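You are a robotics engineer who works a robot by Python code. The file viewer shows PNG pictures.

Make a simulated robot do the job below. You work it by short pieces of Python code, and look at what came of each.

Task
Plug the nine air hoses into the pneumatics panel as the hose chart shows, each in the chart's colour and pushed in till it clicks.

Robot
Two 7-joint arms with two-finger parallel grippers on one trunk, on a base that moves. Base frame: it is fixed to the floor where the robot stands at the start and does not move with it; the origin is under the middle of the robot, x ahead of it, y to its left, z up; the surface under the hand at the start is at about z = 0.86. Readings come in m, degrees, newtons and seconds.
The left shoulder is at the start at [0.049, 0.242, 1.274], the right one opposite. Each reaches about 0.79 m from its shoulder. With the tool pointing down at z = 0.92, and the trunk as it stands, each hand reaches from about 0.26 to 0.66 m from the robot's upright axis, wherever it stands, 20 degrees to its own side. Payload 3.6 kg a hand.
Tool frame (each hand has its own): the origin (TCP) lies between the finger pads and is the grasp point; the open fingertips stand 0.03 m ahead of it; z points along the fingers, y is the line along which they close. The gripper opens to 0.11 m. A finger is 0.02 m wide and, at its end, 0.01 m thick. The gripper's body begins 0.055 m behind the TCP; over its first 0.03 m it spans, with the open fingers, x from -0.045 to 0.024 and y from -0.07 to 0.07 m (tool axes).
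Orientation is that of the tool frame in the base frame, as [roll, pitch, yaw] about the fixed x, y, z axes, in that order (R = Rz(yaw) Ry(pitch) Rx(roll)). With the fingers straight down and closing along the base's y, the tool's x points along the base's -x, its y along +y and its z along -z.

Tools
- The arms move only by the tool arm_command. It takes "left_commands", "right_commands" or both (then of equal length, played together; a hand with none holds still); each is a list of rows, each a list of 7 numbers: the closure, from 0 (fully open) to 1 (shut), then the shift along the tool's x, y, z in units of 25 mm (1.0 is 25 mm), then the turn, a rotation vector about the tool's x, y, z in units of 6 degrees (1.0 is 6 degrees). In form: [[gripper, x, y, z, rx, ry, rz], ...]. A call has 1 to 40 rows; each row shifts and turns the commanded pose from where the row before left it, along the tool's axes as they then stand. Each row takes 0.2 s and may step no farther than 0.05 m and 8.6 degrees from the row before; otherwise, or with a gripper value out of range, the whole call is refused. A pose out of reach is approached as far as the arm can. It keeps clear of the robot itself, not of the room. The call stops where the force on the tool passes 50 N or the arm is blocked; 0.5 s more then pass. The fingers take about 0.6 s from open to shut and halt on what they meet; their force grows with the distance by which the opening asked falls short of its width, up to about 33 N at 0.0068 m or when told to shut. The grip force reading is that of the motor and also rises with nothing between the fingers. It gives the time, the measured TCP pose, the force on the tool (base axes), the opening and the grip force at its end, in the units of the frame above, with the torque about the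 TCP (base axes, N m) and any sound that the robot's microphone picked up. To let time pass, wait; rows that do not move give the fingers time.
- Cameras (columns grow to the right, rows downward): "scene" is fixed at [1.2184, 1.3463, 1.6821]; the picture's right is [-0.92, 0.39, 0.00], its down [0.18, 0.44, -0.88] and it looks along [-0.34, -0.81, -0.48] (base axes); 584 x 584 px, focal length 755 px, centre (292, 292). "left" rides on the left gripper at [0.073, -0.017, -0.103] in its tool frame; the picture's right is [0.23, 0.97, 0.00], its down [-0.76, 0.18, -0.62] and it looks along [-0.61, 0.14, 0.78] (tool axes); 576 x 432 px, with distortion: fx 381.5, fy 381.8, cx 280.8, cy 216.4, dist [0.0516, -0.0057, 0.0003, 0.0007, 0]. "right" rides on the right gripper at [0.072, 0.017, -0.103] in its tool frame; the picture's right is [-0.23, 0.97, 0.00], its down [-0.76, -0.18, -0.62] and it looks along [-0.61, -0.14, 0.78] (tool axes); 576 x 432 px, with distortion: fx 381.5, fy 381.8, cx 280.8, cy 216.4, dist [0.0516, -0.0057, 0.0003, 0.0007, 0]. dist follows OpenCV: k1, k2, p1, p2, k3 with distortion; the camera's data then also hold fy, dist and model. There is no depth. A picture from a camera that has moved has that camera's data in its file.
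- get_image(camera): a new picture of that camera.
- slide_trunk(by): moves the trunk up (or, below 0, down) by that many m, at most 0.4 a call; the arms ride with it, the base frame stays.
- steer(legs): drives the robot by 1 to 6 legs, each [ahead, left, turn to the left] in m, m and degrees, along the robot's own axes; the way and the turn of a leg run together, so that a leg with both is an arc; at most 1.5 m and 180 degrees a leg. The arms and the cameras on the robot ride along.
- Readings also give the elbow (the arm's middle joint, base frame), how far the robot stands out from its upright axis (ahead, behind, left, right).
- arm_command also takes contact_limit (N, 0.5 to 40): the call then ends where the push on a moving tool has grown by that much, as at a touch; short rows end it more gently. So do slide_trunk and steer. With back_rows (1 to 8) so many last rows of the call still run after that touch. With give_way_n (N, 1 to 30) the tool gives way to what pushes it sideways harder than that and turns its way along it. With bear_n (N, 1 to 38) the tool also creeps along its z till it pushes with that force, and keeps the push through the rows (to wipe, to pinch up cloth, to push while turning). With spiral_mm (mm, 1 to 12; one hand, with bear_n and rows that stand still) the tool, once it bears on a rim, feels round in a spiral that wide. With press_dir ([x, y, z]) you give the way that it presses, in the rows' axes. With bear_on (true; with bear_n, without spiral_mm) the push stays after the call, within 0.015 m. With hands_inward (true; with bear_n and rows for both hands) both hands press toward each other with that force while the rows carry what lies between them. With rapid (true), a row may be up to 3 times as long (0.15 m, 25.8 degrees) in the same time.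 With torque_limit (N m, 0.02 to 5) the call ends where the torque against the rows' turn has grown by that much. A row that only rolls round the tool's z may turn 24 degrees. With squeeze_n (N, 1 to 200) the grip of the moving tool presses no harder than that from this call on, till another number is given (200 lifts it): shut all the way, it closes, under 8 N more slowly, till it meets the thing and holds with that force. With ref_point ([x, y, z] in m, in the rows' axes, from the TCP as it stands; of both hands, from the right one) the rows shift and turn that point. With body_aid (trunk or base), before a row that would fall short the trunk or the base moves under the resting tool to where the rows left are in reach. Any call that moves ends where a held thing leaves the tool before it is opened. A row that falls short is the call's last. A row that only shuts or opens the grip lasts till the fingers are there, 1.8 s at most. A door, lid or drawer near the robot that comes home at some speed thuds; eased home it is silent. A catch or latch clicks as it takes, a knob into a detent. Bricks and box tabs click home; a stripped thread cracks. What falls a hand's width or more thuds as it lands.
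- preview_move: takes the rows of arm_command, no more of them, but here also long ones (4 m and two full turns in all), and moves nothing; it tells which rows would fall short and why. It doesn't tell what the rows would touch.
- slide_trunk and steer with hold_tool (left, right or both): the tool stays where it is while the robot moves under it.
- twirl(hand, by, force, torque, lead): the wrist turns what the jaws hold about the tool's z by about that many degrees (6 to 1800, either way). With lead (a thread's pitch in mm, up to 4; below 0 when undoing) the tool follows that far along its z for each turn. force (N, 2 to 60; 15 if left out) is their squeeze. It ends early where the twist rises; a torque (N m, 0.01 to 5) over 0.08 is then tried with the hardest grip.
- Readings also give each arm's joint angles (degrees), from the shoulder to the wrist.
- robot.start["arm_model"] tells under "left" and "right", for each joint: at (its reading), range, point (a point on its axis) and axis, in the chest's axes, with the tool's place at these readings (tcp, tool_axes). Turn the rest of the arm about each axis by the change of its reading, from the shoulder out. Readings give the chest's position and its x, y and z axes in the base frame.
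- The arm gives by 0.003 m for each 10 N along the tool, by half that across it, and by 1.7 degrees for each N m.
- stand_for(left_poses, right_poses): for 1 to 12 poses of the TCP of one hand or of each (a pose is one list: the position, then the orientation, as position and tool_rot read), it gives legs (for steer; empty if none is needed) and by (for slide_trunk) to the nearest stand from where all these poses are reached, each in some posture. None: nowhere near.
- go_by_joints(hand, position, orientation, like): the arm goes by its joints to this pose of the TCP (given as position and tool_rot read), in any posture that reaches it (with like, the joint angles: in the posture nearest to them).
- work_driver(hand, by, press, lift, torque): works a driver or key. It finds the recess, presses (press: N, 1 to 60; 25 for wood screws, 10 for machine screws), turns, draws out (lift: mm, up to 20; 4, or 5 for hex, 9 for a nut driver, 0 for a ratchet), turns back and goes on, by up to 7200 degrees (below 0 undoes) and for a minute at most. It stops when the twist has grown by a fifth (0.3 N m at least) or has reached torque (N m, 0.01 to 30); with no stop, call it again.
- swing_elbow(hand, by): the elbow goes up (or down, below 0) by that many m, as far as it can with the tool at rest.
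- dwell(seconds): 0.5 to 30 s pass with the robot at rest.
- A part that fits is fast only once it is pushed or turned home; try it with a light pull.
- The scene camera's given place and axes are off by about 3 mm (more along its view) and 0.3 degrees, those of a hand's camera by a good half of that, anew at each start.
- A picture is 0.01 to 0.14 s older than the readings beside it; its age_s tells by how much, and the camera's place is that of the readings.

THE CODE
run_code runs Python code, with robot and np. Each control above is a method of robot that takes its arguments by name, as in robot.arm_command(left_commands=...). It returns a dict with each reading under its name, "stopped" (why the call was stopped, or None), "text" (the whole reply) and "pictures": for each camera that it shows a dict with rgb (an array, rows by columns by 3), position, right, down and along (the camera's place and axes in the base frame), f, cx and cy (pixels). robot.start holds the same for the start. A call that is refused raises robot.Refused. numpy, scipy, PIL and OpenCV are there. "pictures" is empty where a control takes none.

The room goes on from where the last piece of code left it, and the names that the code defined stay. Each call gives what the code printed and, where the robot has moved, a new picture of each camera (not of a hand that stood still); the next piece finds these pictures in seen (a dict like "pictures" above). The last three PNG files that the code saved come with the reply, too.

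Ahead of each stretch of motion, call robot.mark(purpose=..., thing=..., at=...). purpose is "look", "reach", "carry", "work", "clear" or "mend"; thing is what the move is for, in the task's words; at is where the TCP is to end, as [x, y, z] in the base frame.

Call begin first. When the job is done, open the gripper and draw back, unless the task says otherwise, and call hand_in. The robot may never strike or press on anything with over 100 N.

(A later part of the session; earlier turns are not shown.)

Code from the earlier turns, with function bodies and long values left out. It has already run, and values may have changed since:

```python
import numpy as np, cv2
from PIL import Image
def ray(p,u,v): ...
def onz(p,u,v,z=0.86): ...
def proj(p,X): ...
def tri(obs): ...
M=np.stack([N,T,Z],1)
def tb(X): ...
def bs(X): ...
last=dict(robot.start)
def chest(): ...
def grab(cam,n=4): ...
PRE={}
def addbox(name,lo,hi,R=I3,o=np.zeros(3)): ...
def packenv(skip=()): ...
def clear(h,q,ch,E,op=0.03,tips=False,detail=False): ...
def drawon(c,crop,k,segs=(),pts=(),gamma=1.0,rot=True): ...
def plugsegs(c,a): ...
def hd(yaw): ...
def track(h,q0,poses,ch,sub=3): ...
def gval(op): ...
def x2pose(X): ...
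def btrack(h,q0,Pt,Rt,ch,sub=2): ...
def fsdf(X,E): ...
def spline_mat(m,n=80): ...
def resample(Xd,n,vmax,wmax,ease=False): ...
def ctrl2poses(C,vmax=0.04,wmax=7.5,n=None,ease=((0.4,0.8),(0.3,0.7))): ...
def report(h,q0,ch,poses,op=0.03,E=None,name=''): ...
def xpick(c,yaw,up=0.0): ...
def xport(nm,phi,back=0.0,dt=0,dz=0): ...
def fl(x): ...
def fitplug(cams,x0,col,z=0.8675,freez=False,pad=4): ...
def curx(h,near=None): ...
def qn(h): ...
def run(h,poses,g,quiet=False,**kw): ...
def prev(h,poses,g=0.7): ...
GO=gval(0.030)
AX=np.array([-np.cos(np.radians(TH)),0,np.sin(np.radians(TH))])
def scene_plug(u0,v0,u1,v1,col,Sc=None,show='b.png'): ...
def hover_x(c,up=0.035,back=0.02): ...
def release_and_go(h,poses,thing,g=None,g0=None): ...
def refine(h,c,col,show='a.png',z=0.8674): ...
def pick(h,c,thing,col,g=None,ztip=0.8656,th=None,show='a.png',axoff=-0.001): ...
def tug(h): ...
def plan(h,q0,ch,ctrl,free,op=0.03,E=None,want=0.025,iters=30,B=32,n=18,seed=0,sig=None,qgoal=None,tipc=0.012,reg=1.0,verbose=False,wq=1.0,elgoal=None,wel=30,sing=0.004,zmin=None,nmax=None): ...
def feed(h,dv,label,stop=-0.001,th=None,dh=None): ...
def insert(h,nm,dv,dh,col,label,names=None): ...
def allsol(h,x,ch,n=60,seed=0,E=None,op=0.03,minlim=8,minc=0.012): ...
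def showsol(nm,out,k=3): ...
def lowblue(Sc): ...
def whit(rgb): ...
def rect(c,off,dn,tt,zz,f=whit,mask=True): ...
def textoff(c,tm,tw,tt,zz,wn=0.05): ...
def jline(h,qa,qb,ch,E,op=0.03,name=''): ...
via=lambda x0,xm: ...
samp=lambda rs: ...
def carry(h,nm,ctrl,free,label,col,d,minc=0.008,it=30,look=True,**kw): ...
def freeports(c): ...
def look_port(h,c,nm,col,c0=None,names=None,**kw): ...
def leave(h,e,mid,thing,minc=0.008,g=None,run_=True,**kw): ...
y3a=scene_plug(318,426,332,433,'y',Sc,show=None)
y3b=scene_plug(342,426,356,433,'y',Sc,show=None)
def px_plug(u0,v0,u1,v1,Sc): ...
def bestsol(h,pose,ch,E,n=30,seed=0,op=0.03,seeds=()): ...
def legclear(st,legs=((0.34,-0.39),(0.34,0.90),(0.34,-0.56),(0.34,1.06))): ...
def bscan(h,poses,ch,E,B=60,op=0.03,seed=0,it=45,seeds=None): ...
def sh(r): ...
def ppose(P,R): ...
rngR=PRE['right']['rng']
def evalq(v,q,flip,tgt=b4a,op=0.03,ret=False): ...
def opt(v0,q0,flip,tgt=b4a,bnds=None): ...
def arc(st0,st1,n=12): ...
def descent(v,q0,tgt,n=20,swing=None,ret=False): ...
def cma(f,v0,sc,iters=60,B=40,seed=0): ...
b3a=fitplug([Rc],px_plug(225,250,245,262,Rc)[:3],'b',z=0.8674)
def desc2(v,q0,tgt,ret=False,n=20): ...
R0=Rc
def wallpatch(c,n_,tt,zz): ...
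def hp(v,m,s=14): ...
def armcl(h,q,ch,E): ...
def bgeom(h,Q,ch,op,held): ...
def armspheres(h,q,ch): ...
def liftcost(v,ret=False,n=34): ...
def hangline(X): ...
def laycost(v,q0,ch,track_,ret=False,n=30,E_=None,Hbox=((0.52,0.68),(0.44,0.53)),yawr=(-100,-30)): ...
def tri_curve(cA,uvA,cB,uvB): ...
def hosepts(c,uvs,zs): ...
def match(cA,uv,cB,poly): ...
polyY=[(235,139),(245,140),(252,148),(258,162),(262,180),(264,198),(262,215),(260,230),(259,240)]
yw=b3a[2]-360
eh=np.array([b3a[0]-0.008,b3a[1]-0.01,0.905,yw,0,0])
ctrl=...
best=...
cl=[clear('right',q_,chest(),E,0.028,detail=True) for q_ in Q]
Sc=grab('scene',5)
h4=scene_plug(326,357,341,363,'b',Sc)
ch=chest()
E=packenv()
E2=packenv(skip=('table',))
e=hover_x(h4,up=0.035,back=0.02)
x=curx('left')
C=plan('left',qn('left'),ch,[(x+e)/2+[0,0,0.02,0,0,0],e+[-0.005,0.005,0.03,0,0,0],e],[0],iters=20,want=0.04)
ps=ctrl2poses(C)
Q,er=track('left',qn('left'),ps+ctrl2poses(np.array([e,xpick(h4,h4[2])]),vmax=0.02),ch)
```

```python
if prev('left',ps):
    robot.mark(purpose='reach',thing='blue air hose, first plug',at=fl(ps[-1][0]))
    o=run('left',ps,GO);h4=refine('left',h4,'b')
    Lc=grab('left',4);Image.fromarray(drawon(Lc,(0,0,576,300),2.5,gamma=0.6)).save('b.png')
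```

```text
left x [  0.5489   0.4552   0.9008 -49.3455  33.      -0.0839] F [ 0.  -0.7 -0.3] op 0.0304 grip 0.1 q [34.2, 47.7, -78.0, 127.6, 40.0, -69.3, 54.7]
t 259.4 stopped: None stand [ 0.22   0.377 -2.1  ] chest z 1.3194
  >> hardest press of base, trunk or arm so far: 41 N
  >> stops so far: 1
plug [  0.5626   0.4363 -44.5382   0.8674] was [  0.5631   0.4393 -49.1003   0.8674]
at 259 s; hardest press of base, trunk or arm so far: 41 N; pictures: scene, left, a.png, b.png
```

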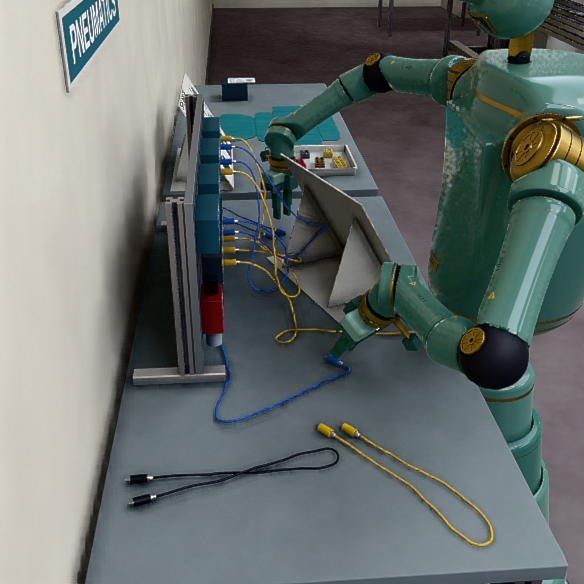

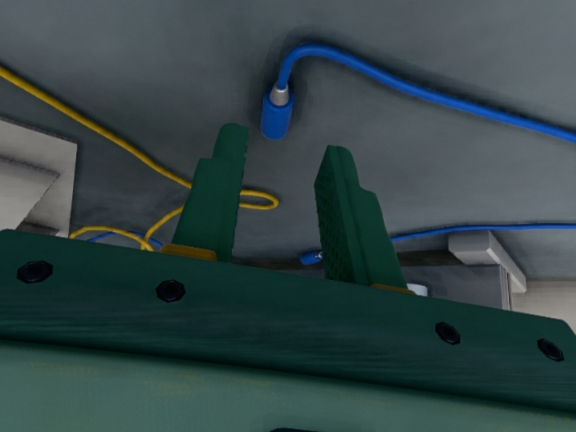

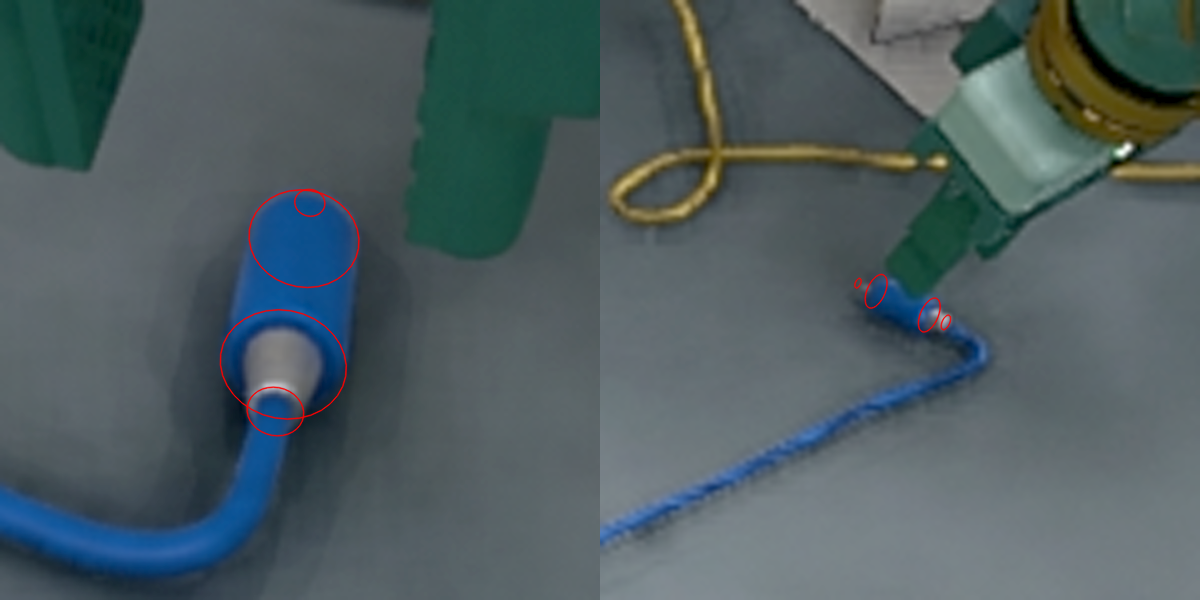

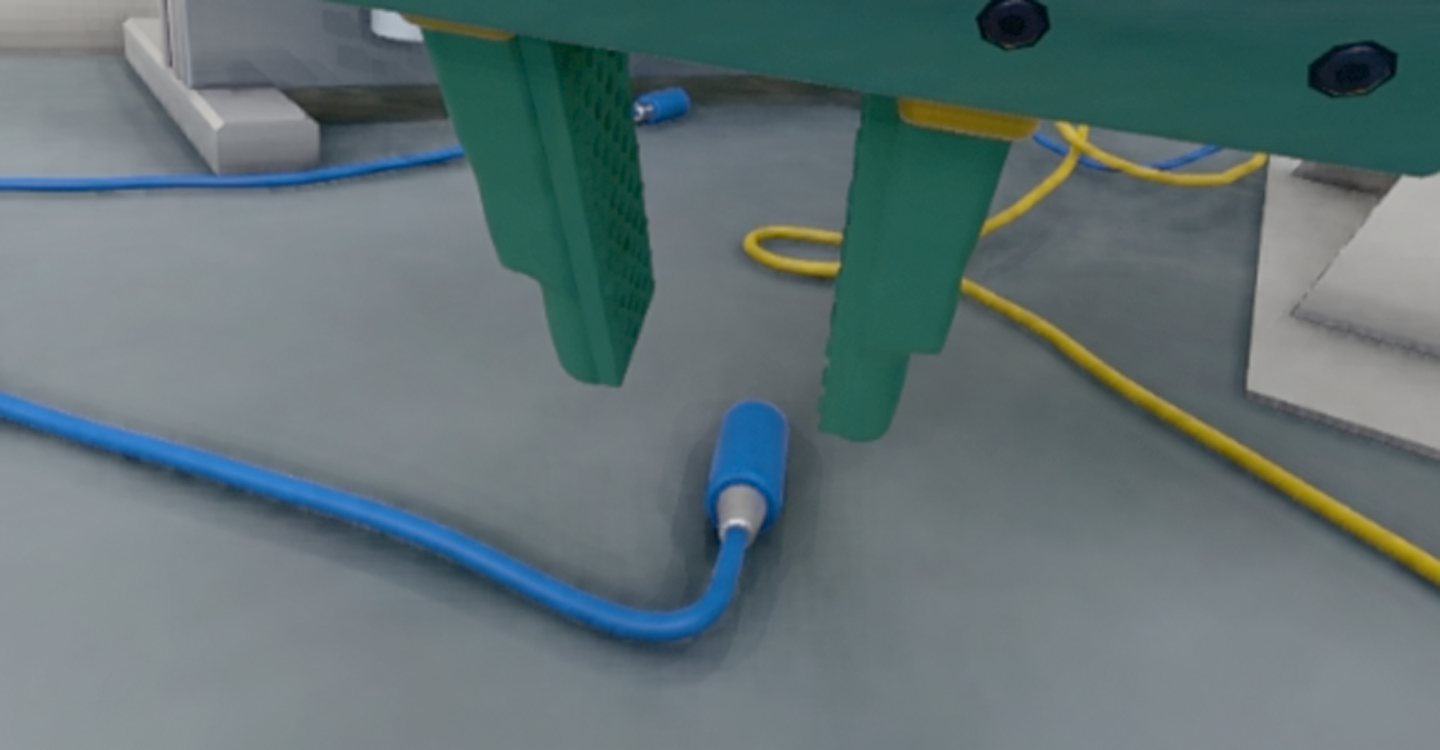

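```python
print('far plug',px_plug(301,261,322,255,Lc))
d=pick('left',h4,'blue air hose, first plug','b',axoff=0.0)
def hangL(X):
    P,R=x2pose(X);tail=(R@(-AX))@M
    return np.c_[X[:,:2]+0.08*tail[:,:2]*(1+0.4*np.maximum(tail[:,2:3],0)),X[:,2]-0.595+0.07*tail[:,2]]
def segcost(h,C,q0,ch,E_,n,op=0.013,want=0.035):
    rg=PRE[h]['rng'];Xd=spline_mat(len(C),70)@C;cs=resample(Xd,n,0.04,7.5);X=np.stack([np.interp(np.linspace(0,cs[-1],n+1)[1:],cs,Xd[:,k]) for k in range(6)],1)
    Pt,Rt=x2pose(X);Q=btrack(h,q0,Pt[None],Rt[None],ch,sub=2)[0]
    G,rr,p,R=bgeom(h,Q,ch,op,None);cl=(fsdf(G,E_).reshape(n,-1)-rr).min(1);tip=p+R[:,:,2]*0.03;tc=np.minimum(fsdf(tip,E_)-0.014,fsdf(tip+R@AX*0.023,E_)-0.003)
    hdc=(np.linalg.norm(G-(ch[0]+[0,0,0.25]),axis=2)-rr).min(1)-0.12
    Gc=(G-ch[0])@ch[1];bc=(np.sqrt(Gc[...,0]**2+Gc[...,1]**2+(Gc[...,2]-np.clip(Gc[...,2],-0.25,-0.03))**2)-0.175-rr)[:,:-3].min(1)
    mg=np.minimum(Q-rg[:,0],rg[:,1]-Q);mg[:,3]=np.minimum(mg[:,3]+4,Q[:,3]-25);err=np.linalg.norm(p-Pt,axis=1);stp=np.abs(np.diff(np.vstack([q0,Q]),axis=0))/(cs[-1]/n)
    cost=cs[-1]*0.5+(np.maximum(want-cl,0)**2).sum()*2e4+(np.maximum(0.015-tc,0)**2).sum()*4e4+(np.maximum(14-mg,0)**2).sum()*0.03+np.maximum(err-0.003,0).sum()*300+(np.maximum(stp-10,0)**2).sum()*0.03+(np.maximum(0.04-hdc,0)**2).sum()*1e4+(np.maximum(0.045-bc,0)**2).sum()*5e3
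    return cost,X,Q,cl
def liftlay(v,x0,q0,ch,Ftgt,eV,qg,ret=False):
    V=v.reshape(-1,6);top=V[2]
    C1=np.array([x0,x0+[0,0,0.05,0,0,0],V[0],V[1],top]);c1,X1,Q1,cl1=segcost('left',C1,q0,ch,E2,14)
    C2=np.array([top,V[3],V[4],eV+[-0.012,0.04,0.015,0,0,0],eV]);c2,X2,Q2,cl2=segcost('left',C2,Q1[-1],ch,E2,16)
    Ht=hangL(top[None])[0];H2=hangL(X2);dz=Ht[2]-H2[:,2];ds=np.linalg.norm(H2[:,:2]-Ht[:2],axis=1)
    cost=c1+c2+((Ht-Ftgt)**2).sum()*4000+(np.maximum(np.minimum(dz,0.2)*1.15-ds,0)**2).sum()*1500+np.linalg.norm((Q2[-1]-qg)[4:])/10+(np.maximum(H2[:8,0]-0.40-0.55*ds[:8],0)**2).sum()*300
    return (cost,C1,C2,Q1,Q2,cl1,cl2,H2) if ret else cost
ch=chest();x0=curx('left',near=-45);eV=xport('V2A',42,0.027,0.032,-0.004);qg=np.array([66,-5,-90,66,41,-47,120.])
v0=np.array([[0.53,0.50,1.12,-45,45,0],[0.48,0.56,1.35,-45,60,0],[0.46,0.58,1.50,-45,70,0],[0.55,0.42,1.33,-40,55,15],[0.66,0.31,1.1,-15,38,35]])
f=lambda v:liftlay(v,x0,qn('left'),ch,np.array([0.42,0.61,0.862]),eV,qg)
b=cma(f,v0.ravel(),np.tile([0.025,0.025,0.025,12,10,12],5),iters=45,B=30)
c,C1,C2,Q1,Q2,cl1,cl2,H2=liftlay(b[1],x0,qn('left'),ch,np.array([0.42,0.61,0.862]),eV,qg,ret=True)
print(round(c,1),C1.round(3),C2.round(3),sep='\n');print(np.vstack([Q1,Q2])[::2].round(0));print(cl1.round(3),cl2.round(3));print(H2[::2].round(2))
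```

```text
far plug [  0.8114   0.288  -64.845    0.8674]
left x [  0.5637   0.435    0.8658 -44.2     32.8     -0.    ] F [-0.8 -0.1  0.6] op 0.0131 grip 33.6 q [31.2, 40.9, -77.5, 119.4, 34.7, -69.3, 58.8]
t 261.1 stopped: None stand [ 0.22   0.377 -2.1  ] chest z 1.3194
  >> hardest press of base, trunk or arm so far: 41 N
  >> stops so far: 1
held [-0.53  0.81 -0.72 -1.7 ] 0.6097807051700244
19.0
[[  0.564   0.435   0.866 -44.2    32.8    -0.   ]
 [  0.564   0.435   0.916 -44.2    32.8     0.   ]
 [  0.634   0.486   1.123 -39.881  21.696  21.67 ]
 [  0.543   0.498   1.376 -67.865  49.856  22.788]
 [  0.477   0.563   1.49  -42.007  63.19    7.901]]
[[  0.477   0.563   1.49  -42.007  63.19    7.901]
 [  0.568   0.385   1.411 -35.153  39.857  10.52 ]
 [  0.635   0.332   1.141  18.151  12.666  57.206]
 [  0.723   0.218   0.996   0.     33.     42.   ]
 [  0.735   0.178   0.981   0.     33.     42.   ]]
[[  36.   43.  -75.  126.   45.  -76.   61.]
 [  48.   49.  -69.  133.   71.  -82.   62.]
 [  61.   55.  -62.  134.   97.  -83.   57.]
 [  71.   60.  -54.  133.  120.  -84.   52.]
 [  79.   64.  -46.  133.  136.  -85.   50.]
 [  89.   70.  -37.  134.  146.  -85.   54.]
 [ 105.   74.  -31.  134.  151.  -90.   67.]
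 [ 119.   64.  -39.  134.  147. -101.   87.]
 [ 120.   49.  -53.  133.  137. -102.  102.]
 [ 114.   39.  -63.  131.  125.  -98.  113.]
 [ 103.   34.  -70.  129.  110.  -91.  123.]
 [  89.   31.  -74.  128.   89.  -84.  130.]
 [  75.   27.  -78.  122.   66.  -76.  133.]
 [  65.   19.  -81.  109.   50.  -68.  130.]
 [  62.    8.  -85.   89.   39.  -58.  125.]]
[0.137 0.137 0.137 0.137 0.137 0.137 0.137 0.137 0.137 0.137 0.137 0.137 0.137 0.137] [0.137 0.137 0.137 0.137 0.137 0.137 0.137 0.137 0.137 0.137 0.102 0.065 0.046 0.041 0.055 0.039]
[[0.44 0.57 0.85]
 [0.47 0.5  0.81]
 [0.49 0.44 0.76]
 [0.52 0.39 0.7 ]
 [0.54 0.35 0.63]
 [0.57 0.31 0.55]
 [0.6  0.26 0.48]
 [0.64 0.21 0.41]]
at 261 s; hardest press of base, trunk or arm so far: 41 N; pictures: scene, left, a.png
```

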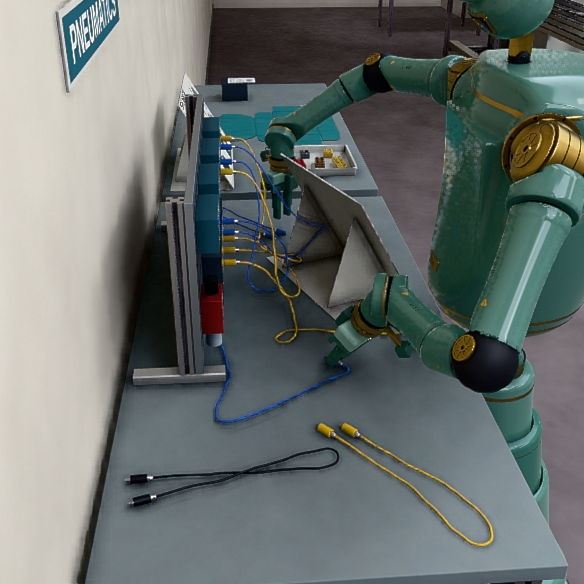

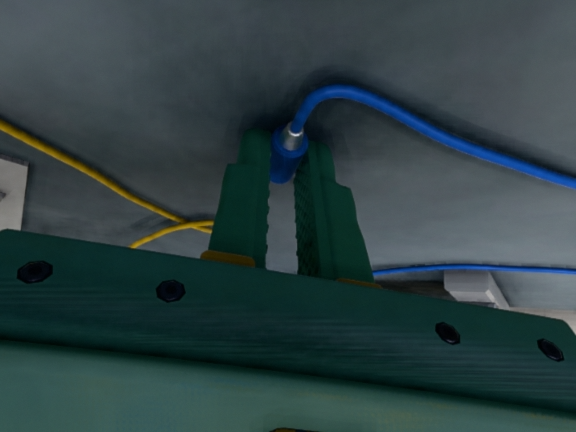

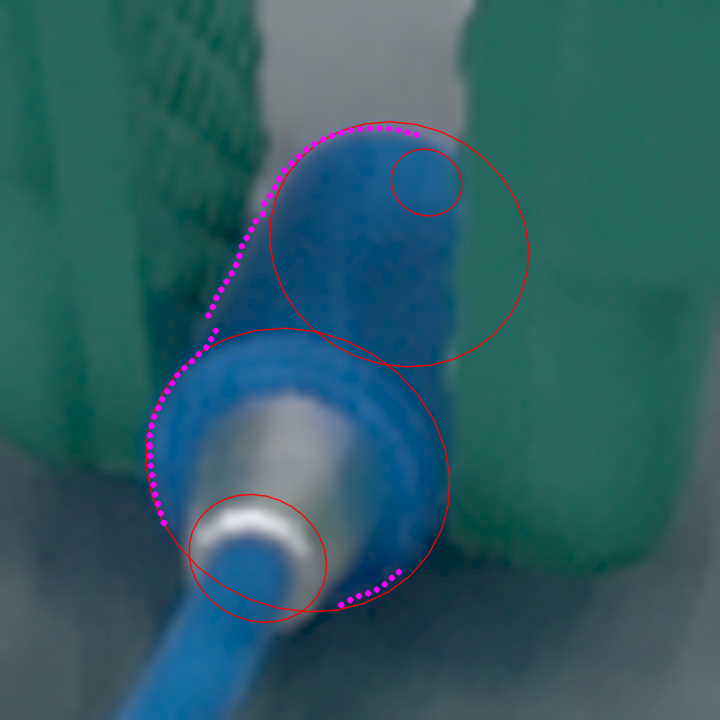

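```python
ps1=ctrl2poses(C1,vmax=0.04,wmax=7,ease=((0.4,0.8),(0.25,0.45,0.65,0.85)));report('left',qn('left'),ch,ps1,op=0.013,E=E2)
if prev('left',ps1,1):
    robot.mark(purpose='carry',thing='blue air hose, drawing its far end out',at=fl(ps1[-1][0]))
    o=run('left',ps1,1)
    Sc=grab('scene',1);Image.fromarray(drawon(Sc,(180,200,480,480),4,gamma=0.7,rot=False)).save('a.png')
```

```text
: n=20 err=0.0000 clear=(0.1404, 'chartbase', 'finger')@0 body=0.037 lim=10(j4) step=11 q6min=72 q=[117.  73. -32. 133. 152. -99.  78.] el=[0.37 0.91 1.38]
left x [  0.4759   0.566    1.4897 -42.0597  63.4375   7.7849] F [ 0.8 -0.6  0.4] op 0.0131 grip 33.0 q [116.6, 74.2, -31.9, 133.1, 152.6, -98.7, 76.5]
t 265.6 stopped: None stand [ 0.22   0.377 -2.1  ] chest z 1.3196
  >> hardest press of base, trunk or arm so far: 41 N
  >> stops so far: 1
at 266 s; hardest press of base, trunk or arm so far: 41 N; pictures: scene, left, a.png
```

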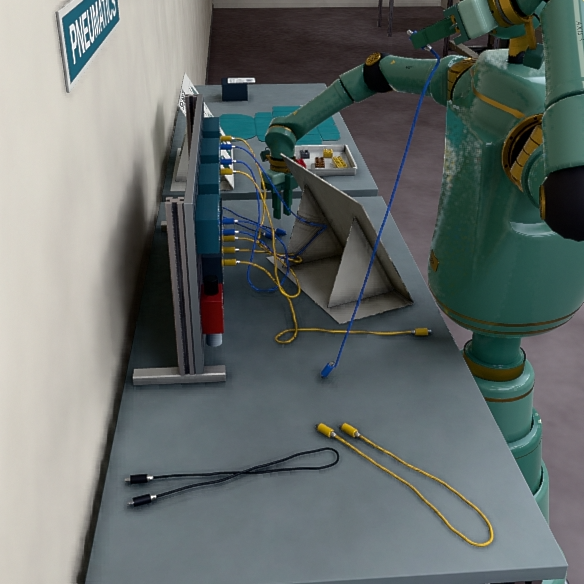

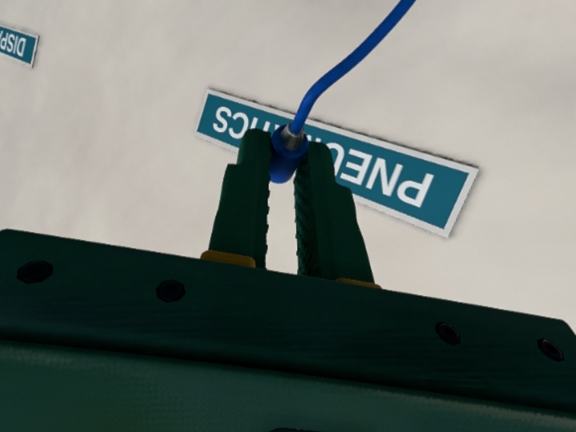

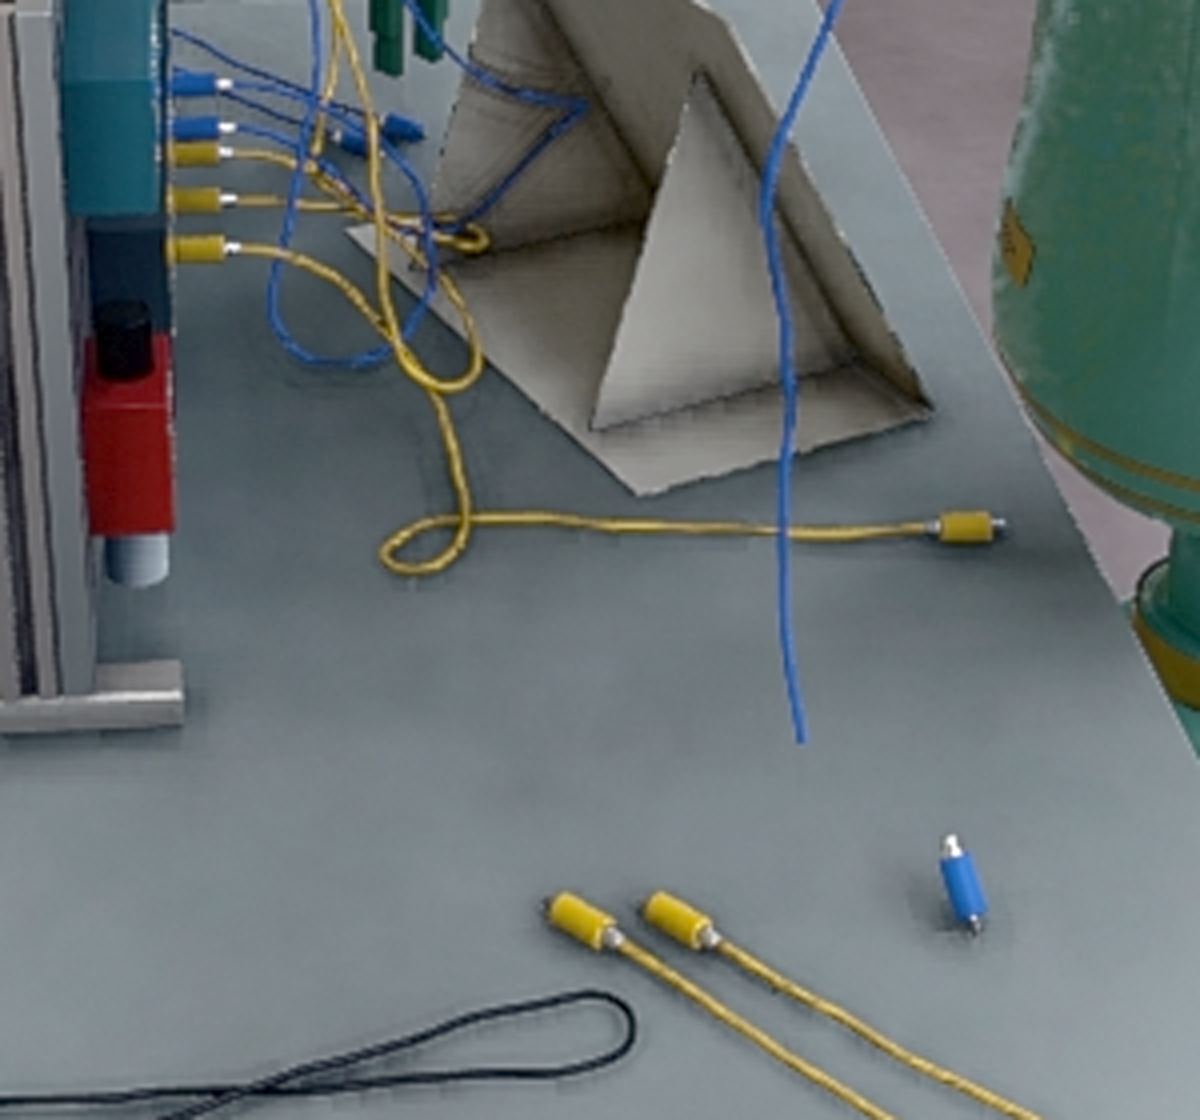

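```python
ims=[robot.get_image(camera='scene') for i in range(4)]
print([(i.get('time'),i['pictures']['scene'].get('age_s')) for i in ims])
Image.fromarray(np.hstack([drawon(i['pictures']['scene'],(290,250,470,480),2.2,gamma=0.7,rot=False) for i in ims])).save('a.png')
```

```text
[(None, 0.106), (None, 0.106), (None, 0.106), (None, 0.106)]
at 268 s; hardest press of base, trunk or arm so far: 41 N; pictures: a.png
```

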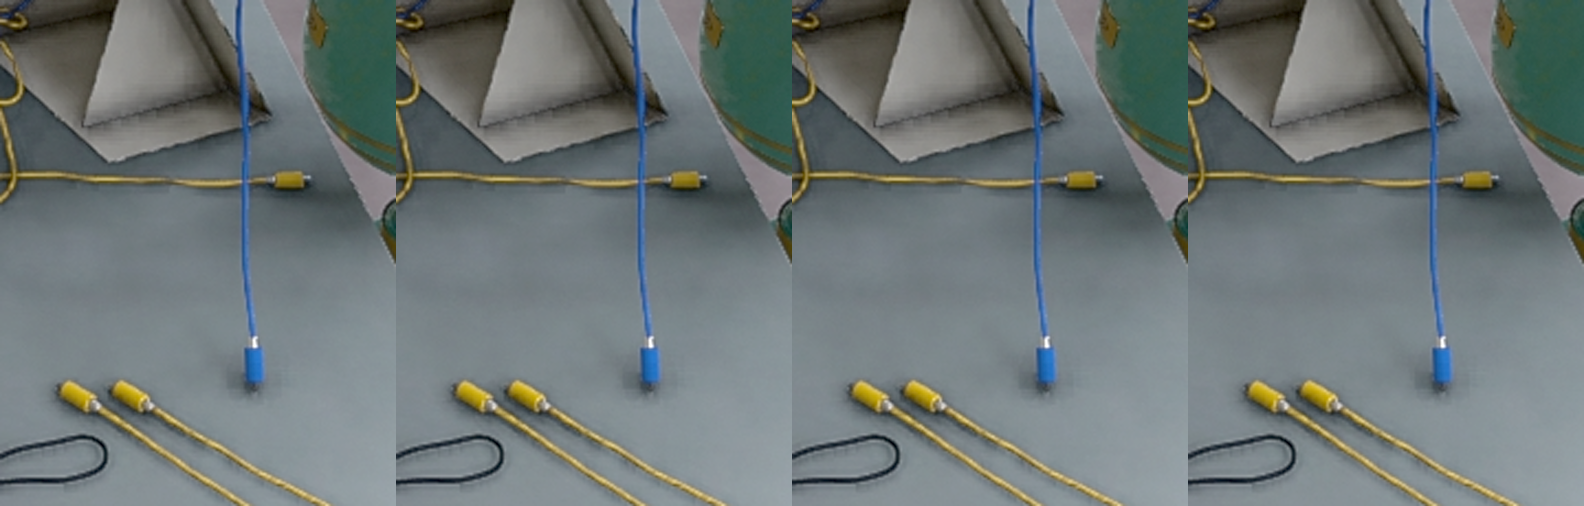

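```python
ps2=ctrl2poses(C2,vmax=0.038,wmax=7,ease=((0.4,0.8),(0.3,0.7)));q=report('left',qn('left'),chest(),ps2,op=0.013)
Q,er=track('left',qn('left'),ps2,chest());E=packenv();cl=[clear('left',q_,chest(),E,0.013,detail=True) for q_ in Q];print([(i,)+c for i,c in enumerate(cl) if c[0]<0.035])
qi=track('left',q,[x2pose(xport('V2A',42,0.01)),x2pose(xport('V2A',42))],chest())[0][-1];print(qi.round(0),clear('left',qi,chest(),E,0.013,detail=True))
if min(c[0] for c in cl)>0.015 and prev('left',ps2,1):
    robot.mark(purpose='carry',thing='blue air hose to valve 2 A',at=fl(ps2[-1][0]))
    o=run('left',ps2,1);r_=look_port('left',grab('left',3),'V2A','b',d)
```

```text
: n=21 err=0.0000 clear=(0.0394, 'chart', 'arm5')@20 body=0.057 lim=10(j4) step=10 q6min=52 q=[ 62.  -0. -87.  75.  36. -52. 122.] el=[0.53 0.58 1.16]
[]
[ 65.  -8. -87.  60.  40. -45. 116.] (0.0171, 'valves', 'finger')
left x [ 0.7334  0.1772  0.9809 -0.1099 32.9655 41.8785] F [-0.5 -0.4 -0.4] op 0.0131 grip 33.0 q [61.0, -0.2, -85.5, 75.8, 36.1, -53.0, 120.8]
t 273.0 stopped: None stand [ 0.22   0.377 -2.1  ] chest z 1.3191
  >> hardest press of base, trunk or arm so far: 41 N
  >> stops so far: 1
{'V1B': (13.3, 0.77, [0.6, 0.0]), 'V2A': (19.2, 0.97, [1.1, -0.6])}
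off [ 1.6362  0.5403 -1.0564] res 0.15 held [-0.64  0.8  -0.77 -1.03] 0.91 axis [ 0.9998 -0.0126 -0.0128] nose->port mm [ 20.73 -32.86   3.56]
at 273 s; hardest press of base, trunk or arm so far: 41 N; pictures: scene, left, a.png
```

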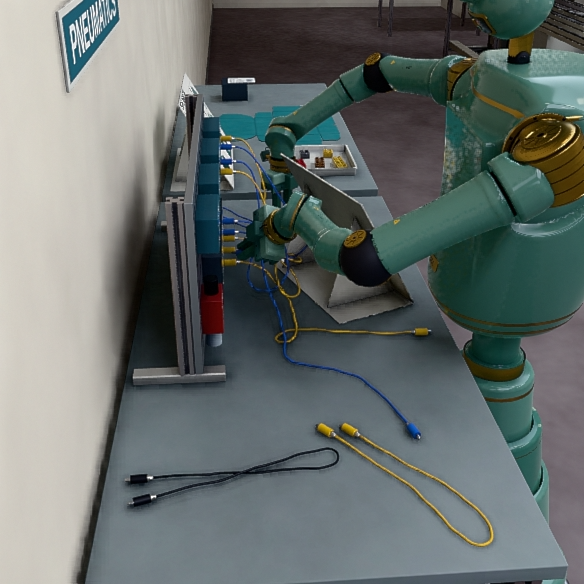

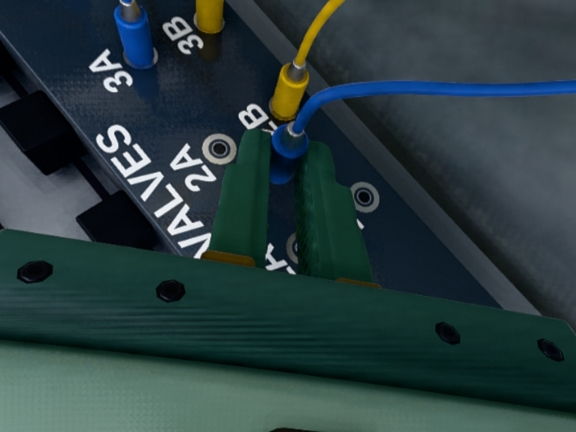

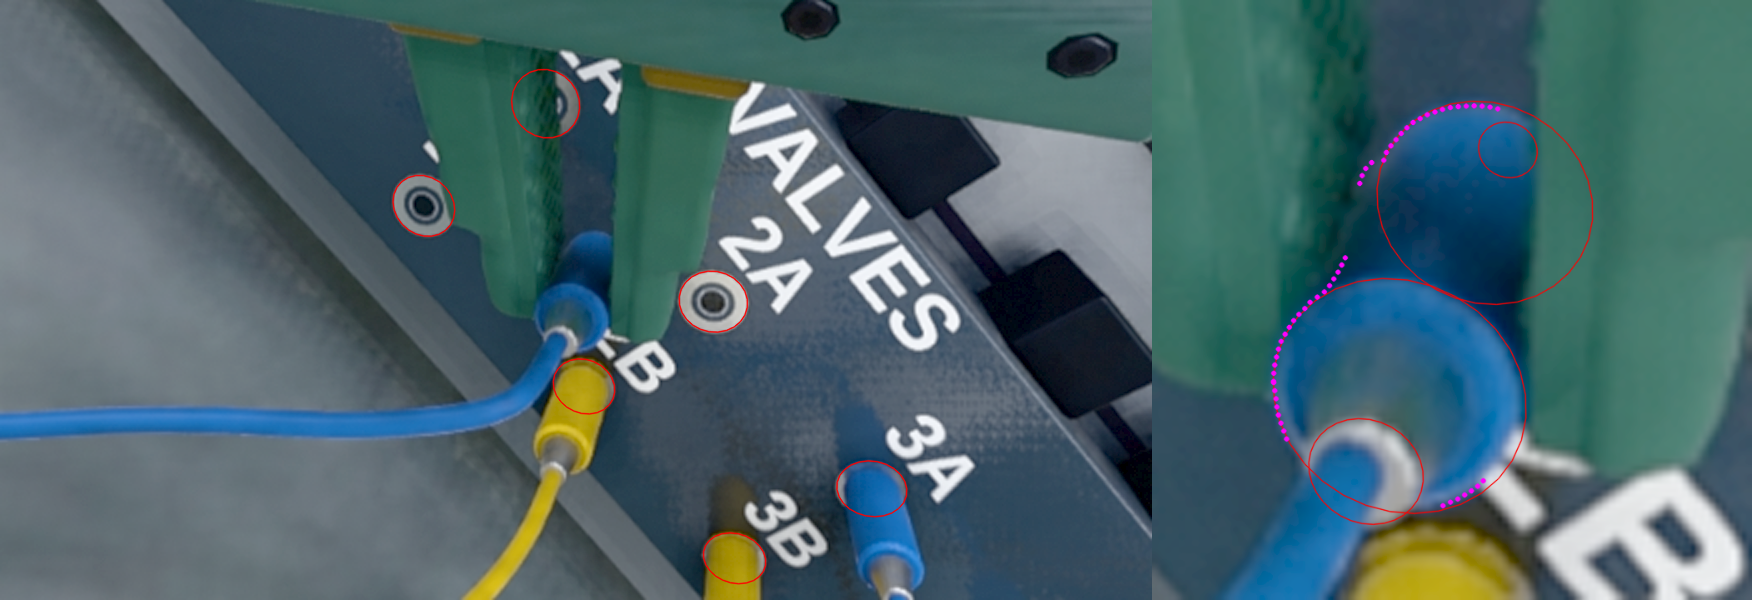

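```python
dv,dh,off=r_
ok=insert('left','V2A',dv,dh,'b','blue air hose into valve 2 A',names=['V1A','V1B']);print(ok)
Sc=grab('scene',4)
Image.fromarray(drawon(Sc,(180,200,480,480),4,gamma=0.7,rot=False)).save('b.png')
```

```text
left x [ 0.7532  0.1449  0.9855  0.0903 32.6971 41.6659] F [-3.7  2.8 -2.1] op 0.0131 grip 33.0 q [64.2, -8.1, -86.4, 62.7, 39.9, -47.7, 116.2]
t 274.4 stopped: None stand [ 0.22   0.377 -2.1  ] chest z 1.3187
  >> hardest press of base, trunk or arm so far: 41 N
  >> stops so far: 1
left x [ 0.7598  0.1441  0.9873 -0.0245 32.2992 41.991 ] F [-8.8  1.9 -0.7] op 0.0131 grip 33.1 q [64.7, -8.4, -86.4, 60.7, 41.4, -45.9, 114.0]
t 275.9 stopped: None stand [ 0.22   0.377 -2.1  ] chest z 1.3187
  >> heard: snap
  >> hardest press of base, trunk or arm so far: 41 N
  >> stops so far: 1
left x [ 0.7598  0.144   0.9871 -0.2099 32.9655 41.8785] F [ 3.  -2.  -1.9] op 0.0131 grip 32.8 q [64.2, -8.3, -86.1, 61.5, 39.8, -46.8, 115.1]
t 276.8 stopped: None stand [ 0.22   0.377 -2.1  ] chest z 1.3171
  >> hardest press of base, trunk or arm so far: 41 N
  >> stops so far: 1
{'V1B': (19.8, 1.0)} off [ 0.  -0.8  1.4] nose->port mm [-6.83 -0.42 -0.15] axis [ 1.    -0.011 -0.011]
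True
at 277 s; hardest press of base, trunk or arm so far: 41 N; pictures: scene, left, a.png, b.png
```

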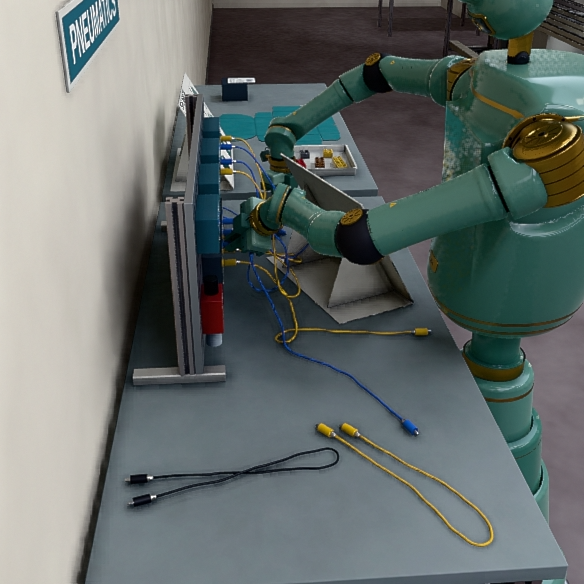

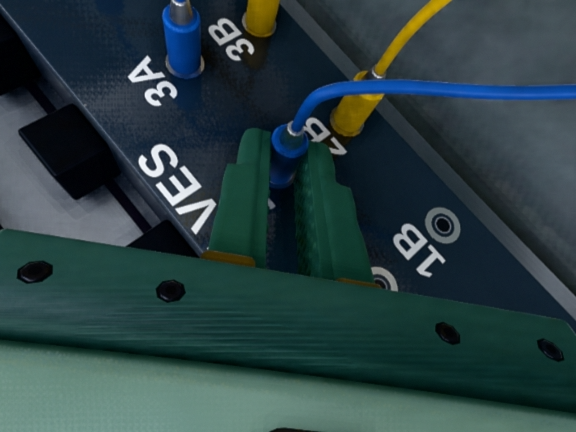

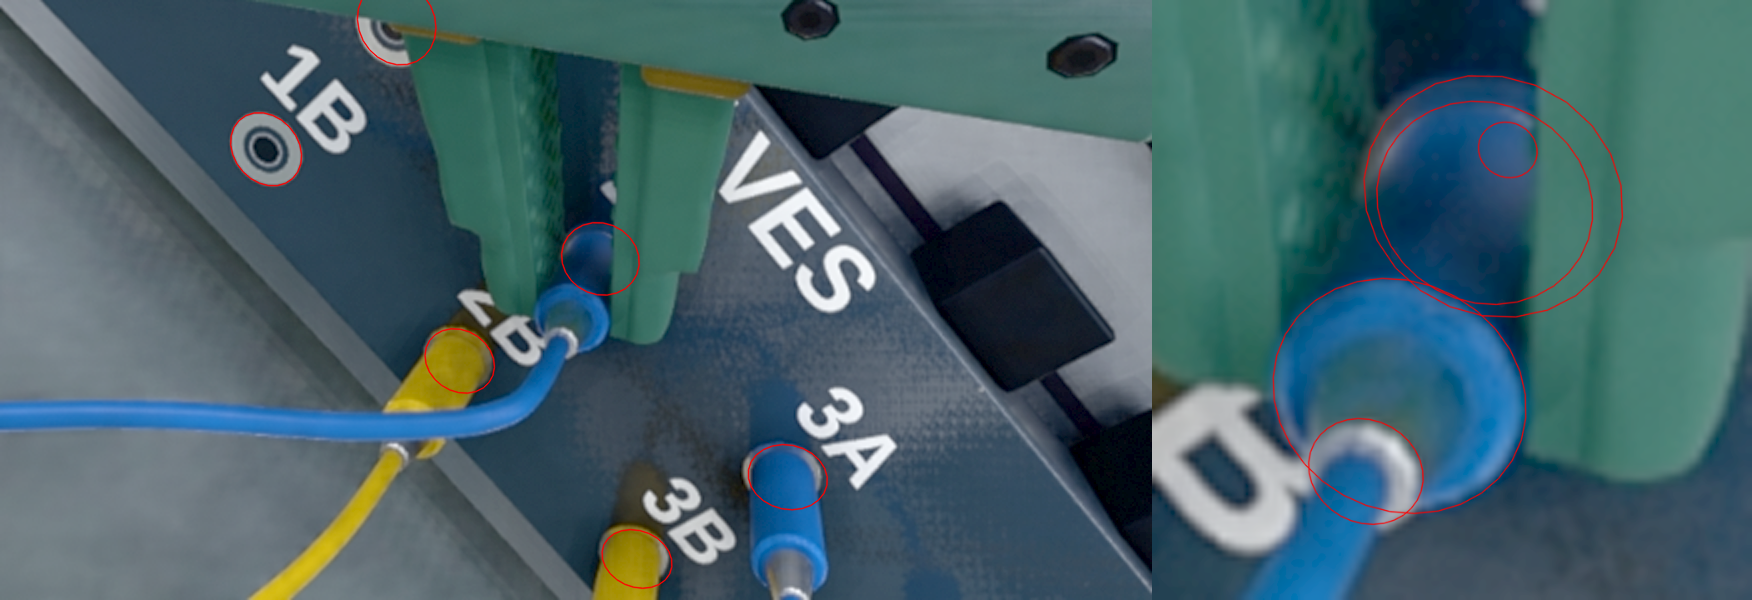

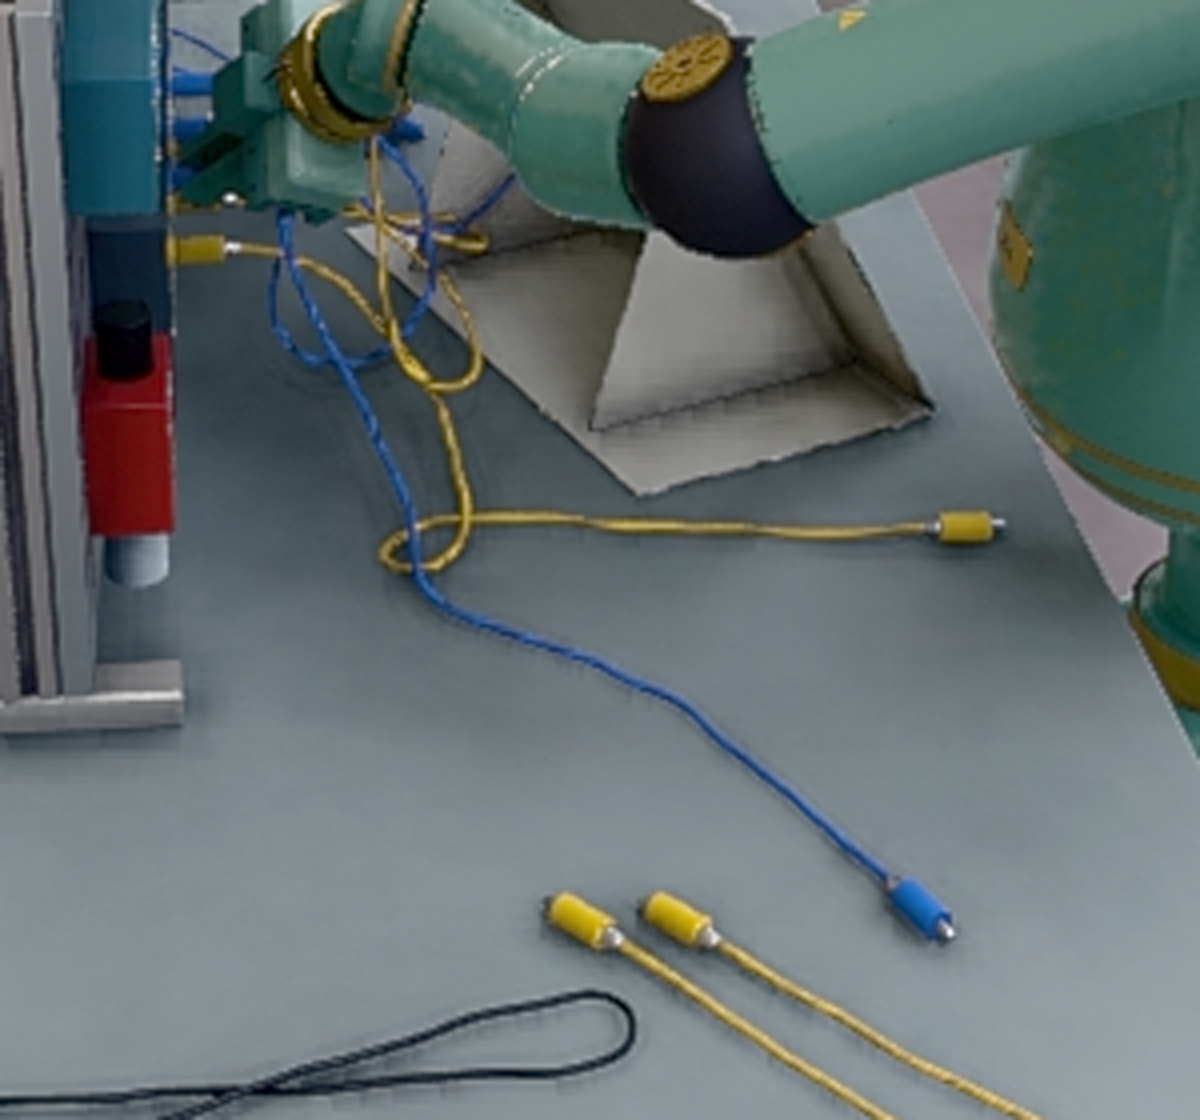

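```python
ch=chest();pl={}
for nm,c in (('a',y3a),('b',y3b)):
    e=hover_x(c,up=0.035,back=0.02)
    leave('left',e,[[0.69,0.35,1.04,-8,33,33],[0.63,0.56,1.0,-30,33,12]],'',run_=False,app=np.array([-0.005,0,0.035,3,0,0]),it=30,want=0.035)
    pl[nm]=leave.poses;Q=track('left',qn('left'),leave.poses+ctrl2poses(np.array([e,xpick(c,c[2])]),vmax=0.02),ch)[0];print(Q[8::2].round(0))
```

```text
leave: n=18 err=0.0000 clear=(0.0244, 'plV2A', 'finger')@0 body=0.110 lim=17(j2) step=10 q6min=23 q=[  69.   79. -112.  117.   63.  -23.   11.] el=[0.35 0.91 1.27]
[[  0.744   0.161   1.006  -0.21   32.966  41.879]
 [  0.733   0.172   1.018  -0.21   32.966  41.879]
 [  0.696   0.347   1.026 -12.479  31.788  32.446]
 [  0.631   0.552   0.982 -36.18   32.067  15.067]
 [  0.586   0.665   0.937 -46.26   33.      0.   ]
 [  0.591   0.665   0.902 -49.26   33.      0.   ]]
[(0, 0.0239, 'plV2A')]
NOT RUN
[[  73.   42.  -94.  116.   62.  -52.   90.]
 [  75.   54.  -98.  121.   67.  -47.   71.]
 [  76.   66. -103.  124.   69.  -42.   51.]
 [  74.   76. -107.  124.   67.  -36.   31.]
 [  70.   80. -111.  119.   63.  -26.   13.]
 [  68.   77. -112.  116.   61.  -23.   13.]
 [  65.   73. -110.  111.   55.  -21.   18.]]
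leave: n=18 err=0.0000 clear=(0.0244, 'plV2A', 'finger')@0 body=0.106 lim=14(j4) step=11 q6min=22 q=[  66.   84. -113.  123.   50.  -22.   20.] el=[0.33 0.92 1.28]
[[  0.744   0.161   1.006  -0.21   32.966  41.879]
 [  0.733   0.172   1.018  -0.21   32.966  41.879]
 [  0.693   0.347   1.026 -10.283  32.544  32.001]
 [  0.625   0.551   0.983 -33.008  32.552  13.217]
 [  0.545   0.668   0.937 -46.138  33.      0.   ]
 [  0.55    0.668   0.902 -49.138  33.      0.   ]]
[(0, 0.0239, 'plV2A')]
NOT RUN
[[  72.   43.  -93.  119.   59.  -56.   95.]
 [  74.   56.  -98.  125.   61.  -50.   77.]
 [  73.   68. -103.  129.   61.  -45.   58.]
 [  71.   80. -108.  130.   57.  -36.   38.]
 [  67.   85. -113.  125.   51.  -24.   21.]
 [  65.   82. -113.  122.   48.  -22.   22.]
 [  61.   77. -111.  117.   40.  -21.   29.]]
at 277 s; hardest press of base, trunk or arm so far: 41 N; pictures: none, as the robot has not moved
```

```python
ps=pl['a']
if prev('left',ps):
    o=release_and_go('left',ps,'yellow air hose, first plug',g=gval(0.026))
    y3n=refine('left',y3a,'y')
```

```text
left x [  0.5915   0.6652   0.9011 -49.2543  32.9      0.084 ] F [-0.2 -0.1  0. ] op 0.0256 grip 0.1 q [66.2, 78.7, -108.8, 116.7, 63.7, -24.0, 10.4]
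t 281.3 stopped: None stand [ 0.22   0.377 -2.1  ] chest z 1.3174
  >> hardest press of base, trunk or arm so far: 41 N
  >> stops so far: 1
plug [  0.6022   0.6483 -47.5626   0.8674] was [  0.6042   0.6501 -49.2597   0.8674]
at 281 s; hardest press of base, trunk or arm so far: 41 N; pictures: scene, left, a.png
```

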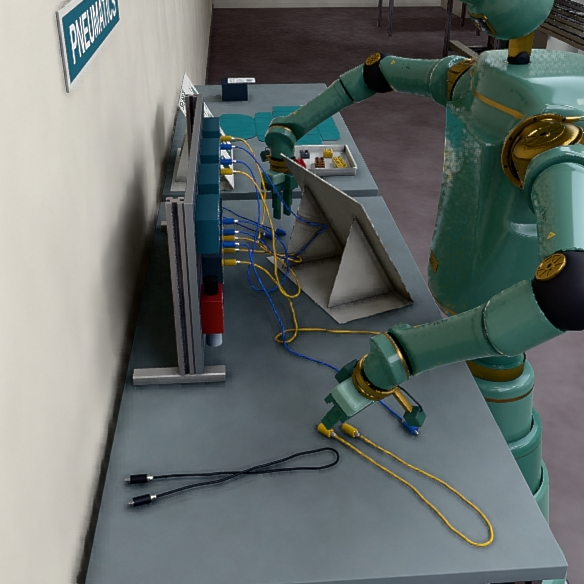

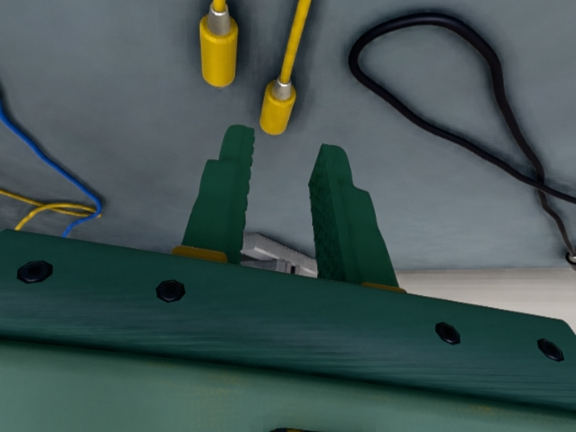

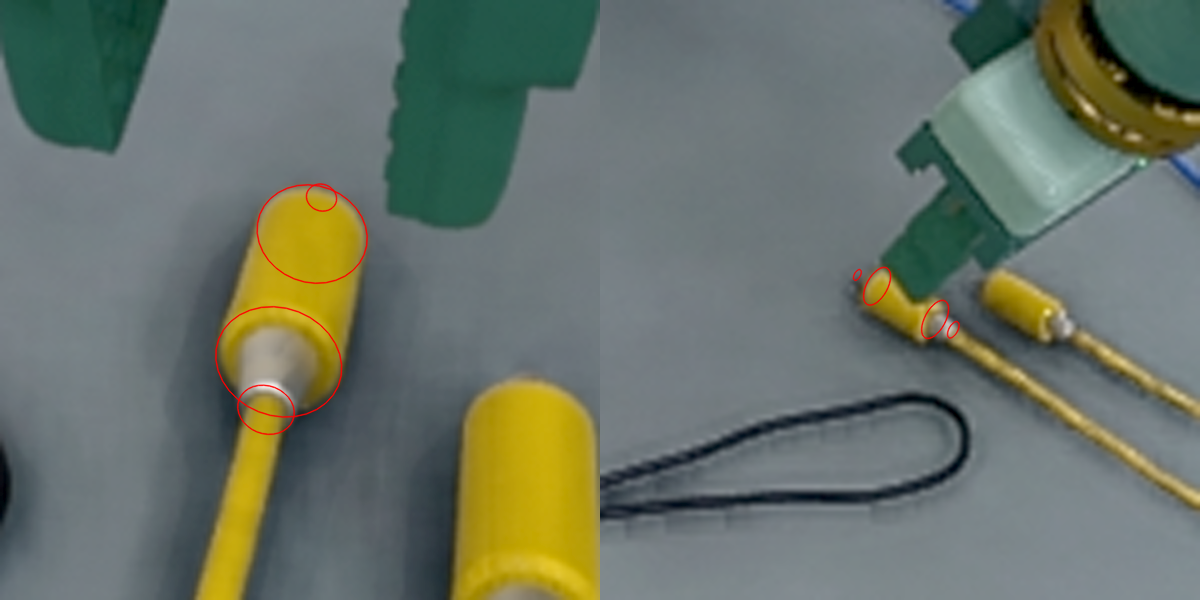

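```python
d=pick('left',y3n,'yellow air hose, first plug','y',g=gval(0.025),show='b.png',axoff=0.0005)
x=curx('left');e=xport('V1B',45,0.027,0.032,0.0)
r_=None
if last['left_opening']>0.011:
    r_=carry('left','V1B',[x+[0.003,-0.003,0.05,0,0,0],[0.66,0.52,0.99,-30,33,18],[0.71,0.37,0.99,-10,33,38],e+[-0.004,0.035,0.025,0,0,0],e],[1,2],'yellow air hose to valve 1 B','y',d)
print(r_)
```

```text
left x [  0.603    0.6474   0.8673 -47.6     33.      -0.    ] F [ 1.  -0.4  0.3] op 0.0127 grip 33.0 q [61.2, 71.5, -107.6, 111.2, 49.6, -22.0, 24.6]
t 283.1 stopped: None stand [ 0.22   0.377 -2.1  ] chest z 1.3196
  >> hardest press of base, trunk or arm so far: 41 N
  >> stops so far: 1
held [ 0.1   0.78 -1.52 -1.22] 0.5427505051700503
V1B: n=16 err=0.0000 clear=(0.0402, 'table', 'finger')@0 body=0.108 lim=26(j4) step=8 q6min=24 q=[ 50.  10. -77.  82.  30. -45. 111.] el=[0.5  0.63 1.11]
[[  0.602   0.648   0.868 -47.678  33.049  -0.038]
 [  0.606   0.644   0.917 -47.6    33.      0.   ]
 [  0.66    0.511   0.969 -30.476  33.744  18.392]
 [  0.703   0.368   0.973 -13.059  32.529  38.555]
 [  0.731   0.278   0.966   0.     33.     45.   ]
 [  0.735   0.243   0.941   0.     33.     45.   ]]
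[]
left x [ 0.7342  0.2438  0.9406 -0.021  33.0006 44.8836] F [ 0.4 -0.1 -0.6] op 0.0126 grip 32.7 q [49.7, 10.5, -77.6, 82.3, 29.4, -45.9, 111.6]
t 286.9 stopped: None stand [ 0.22   0.377 -2.1  ] chest z 1.3187
  >> hardest press of base, trunk or arm so far: 41 N
  >> stops so far: 1
{'V1A': (24.5, 1.0, [-0.5, 0.2]), 'V1B': (16.6, 0.92, [-0.4, 0.3])}
off [ 0.6437 -0.7054  0.1087] res 0.12 held [-0.65  0.81 -1.28  1.06] 0.8 axis [0.9998 0.0155 0.0154] nose->port mm [ 19.6  -33.94   0.54]
(array([ 0.0196, -0.0339,  0.0005]), array([-0.6486,  0.8099, -1.2846,  1.0568]), array([ 0.0006, -0.0007,  0.0001]))
at 287 s; hardest press of base, trunk or arm so far: 41 N; pictures: scene, left, b.png, a.png
```

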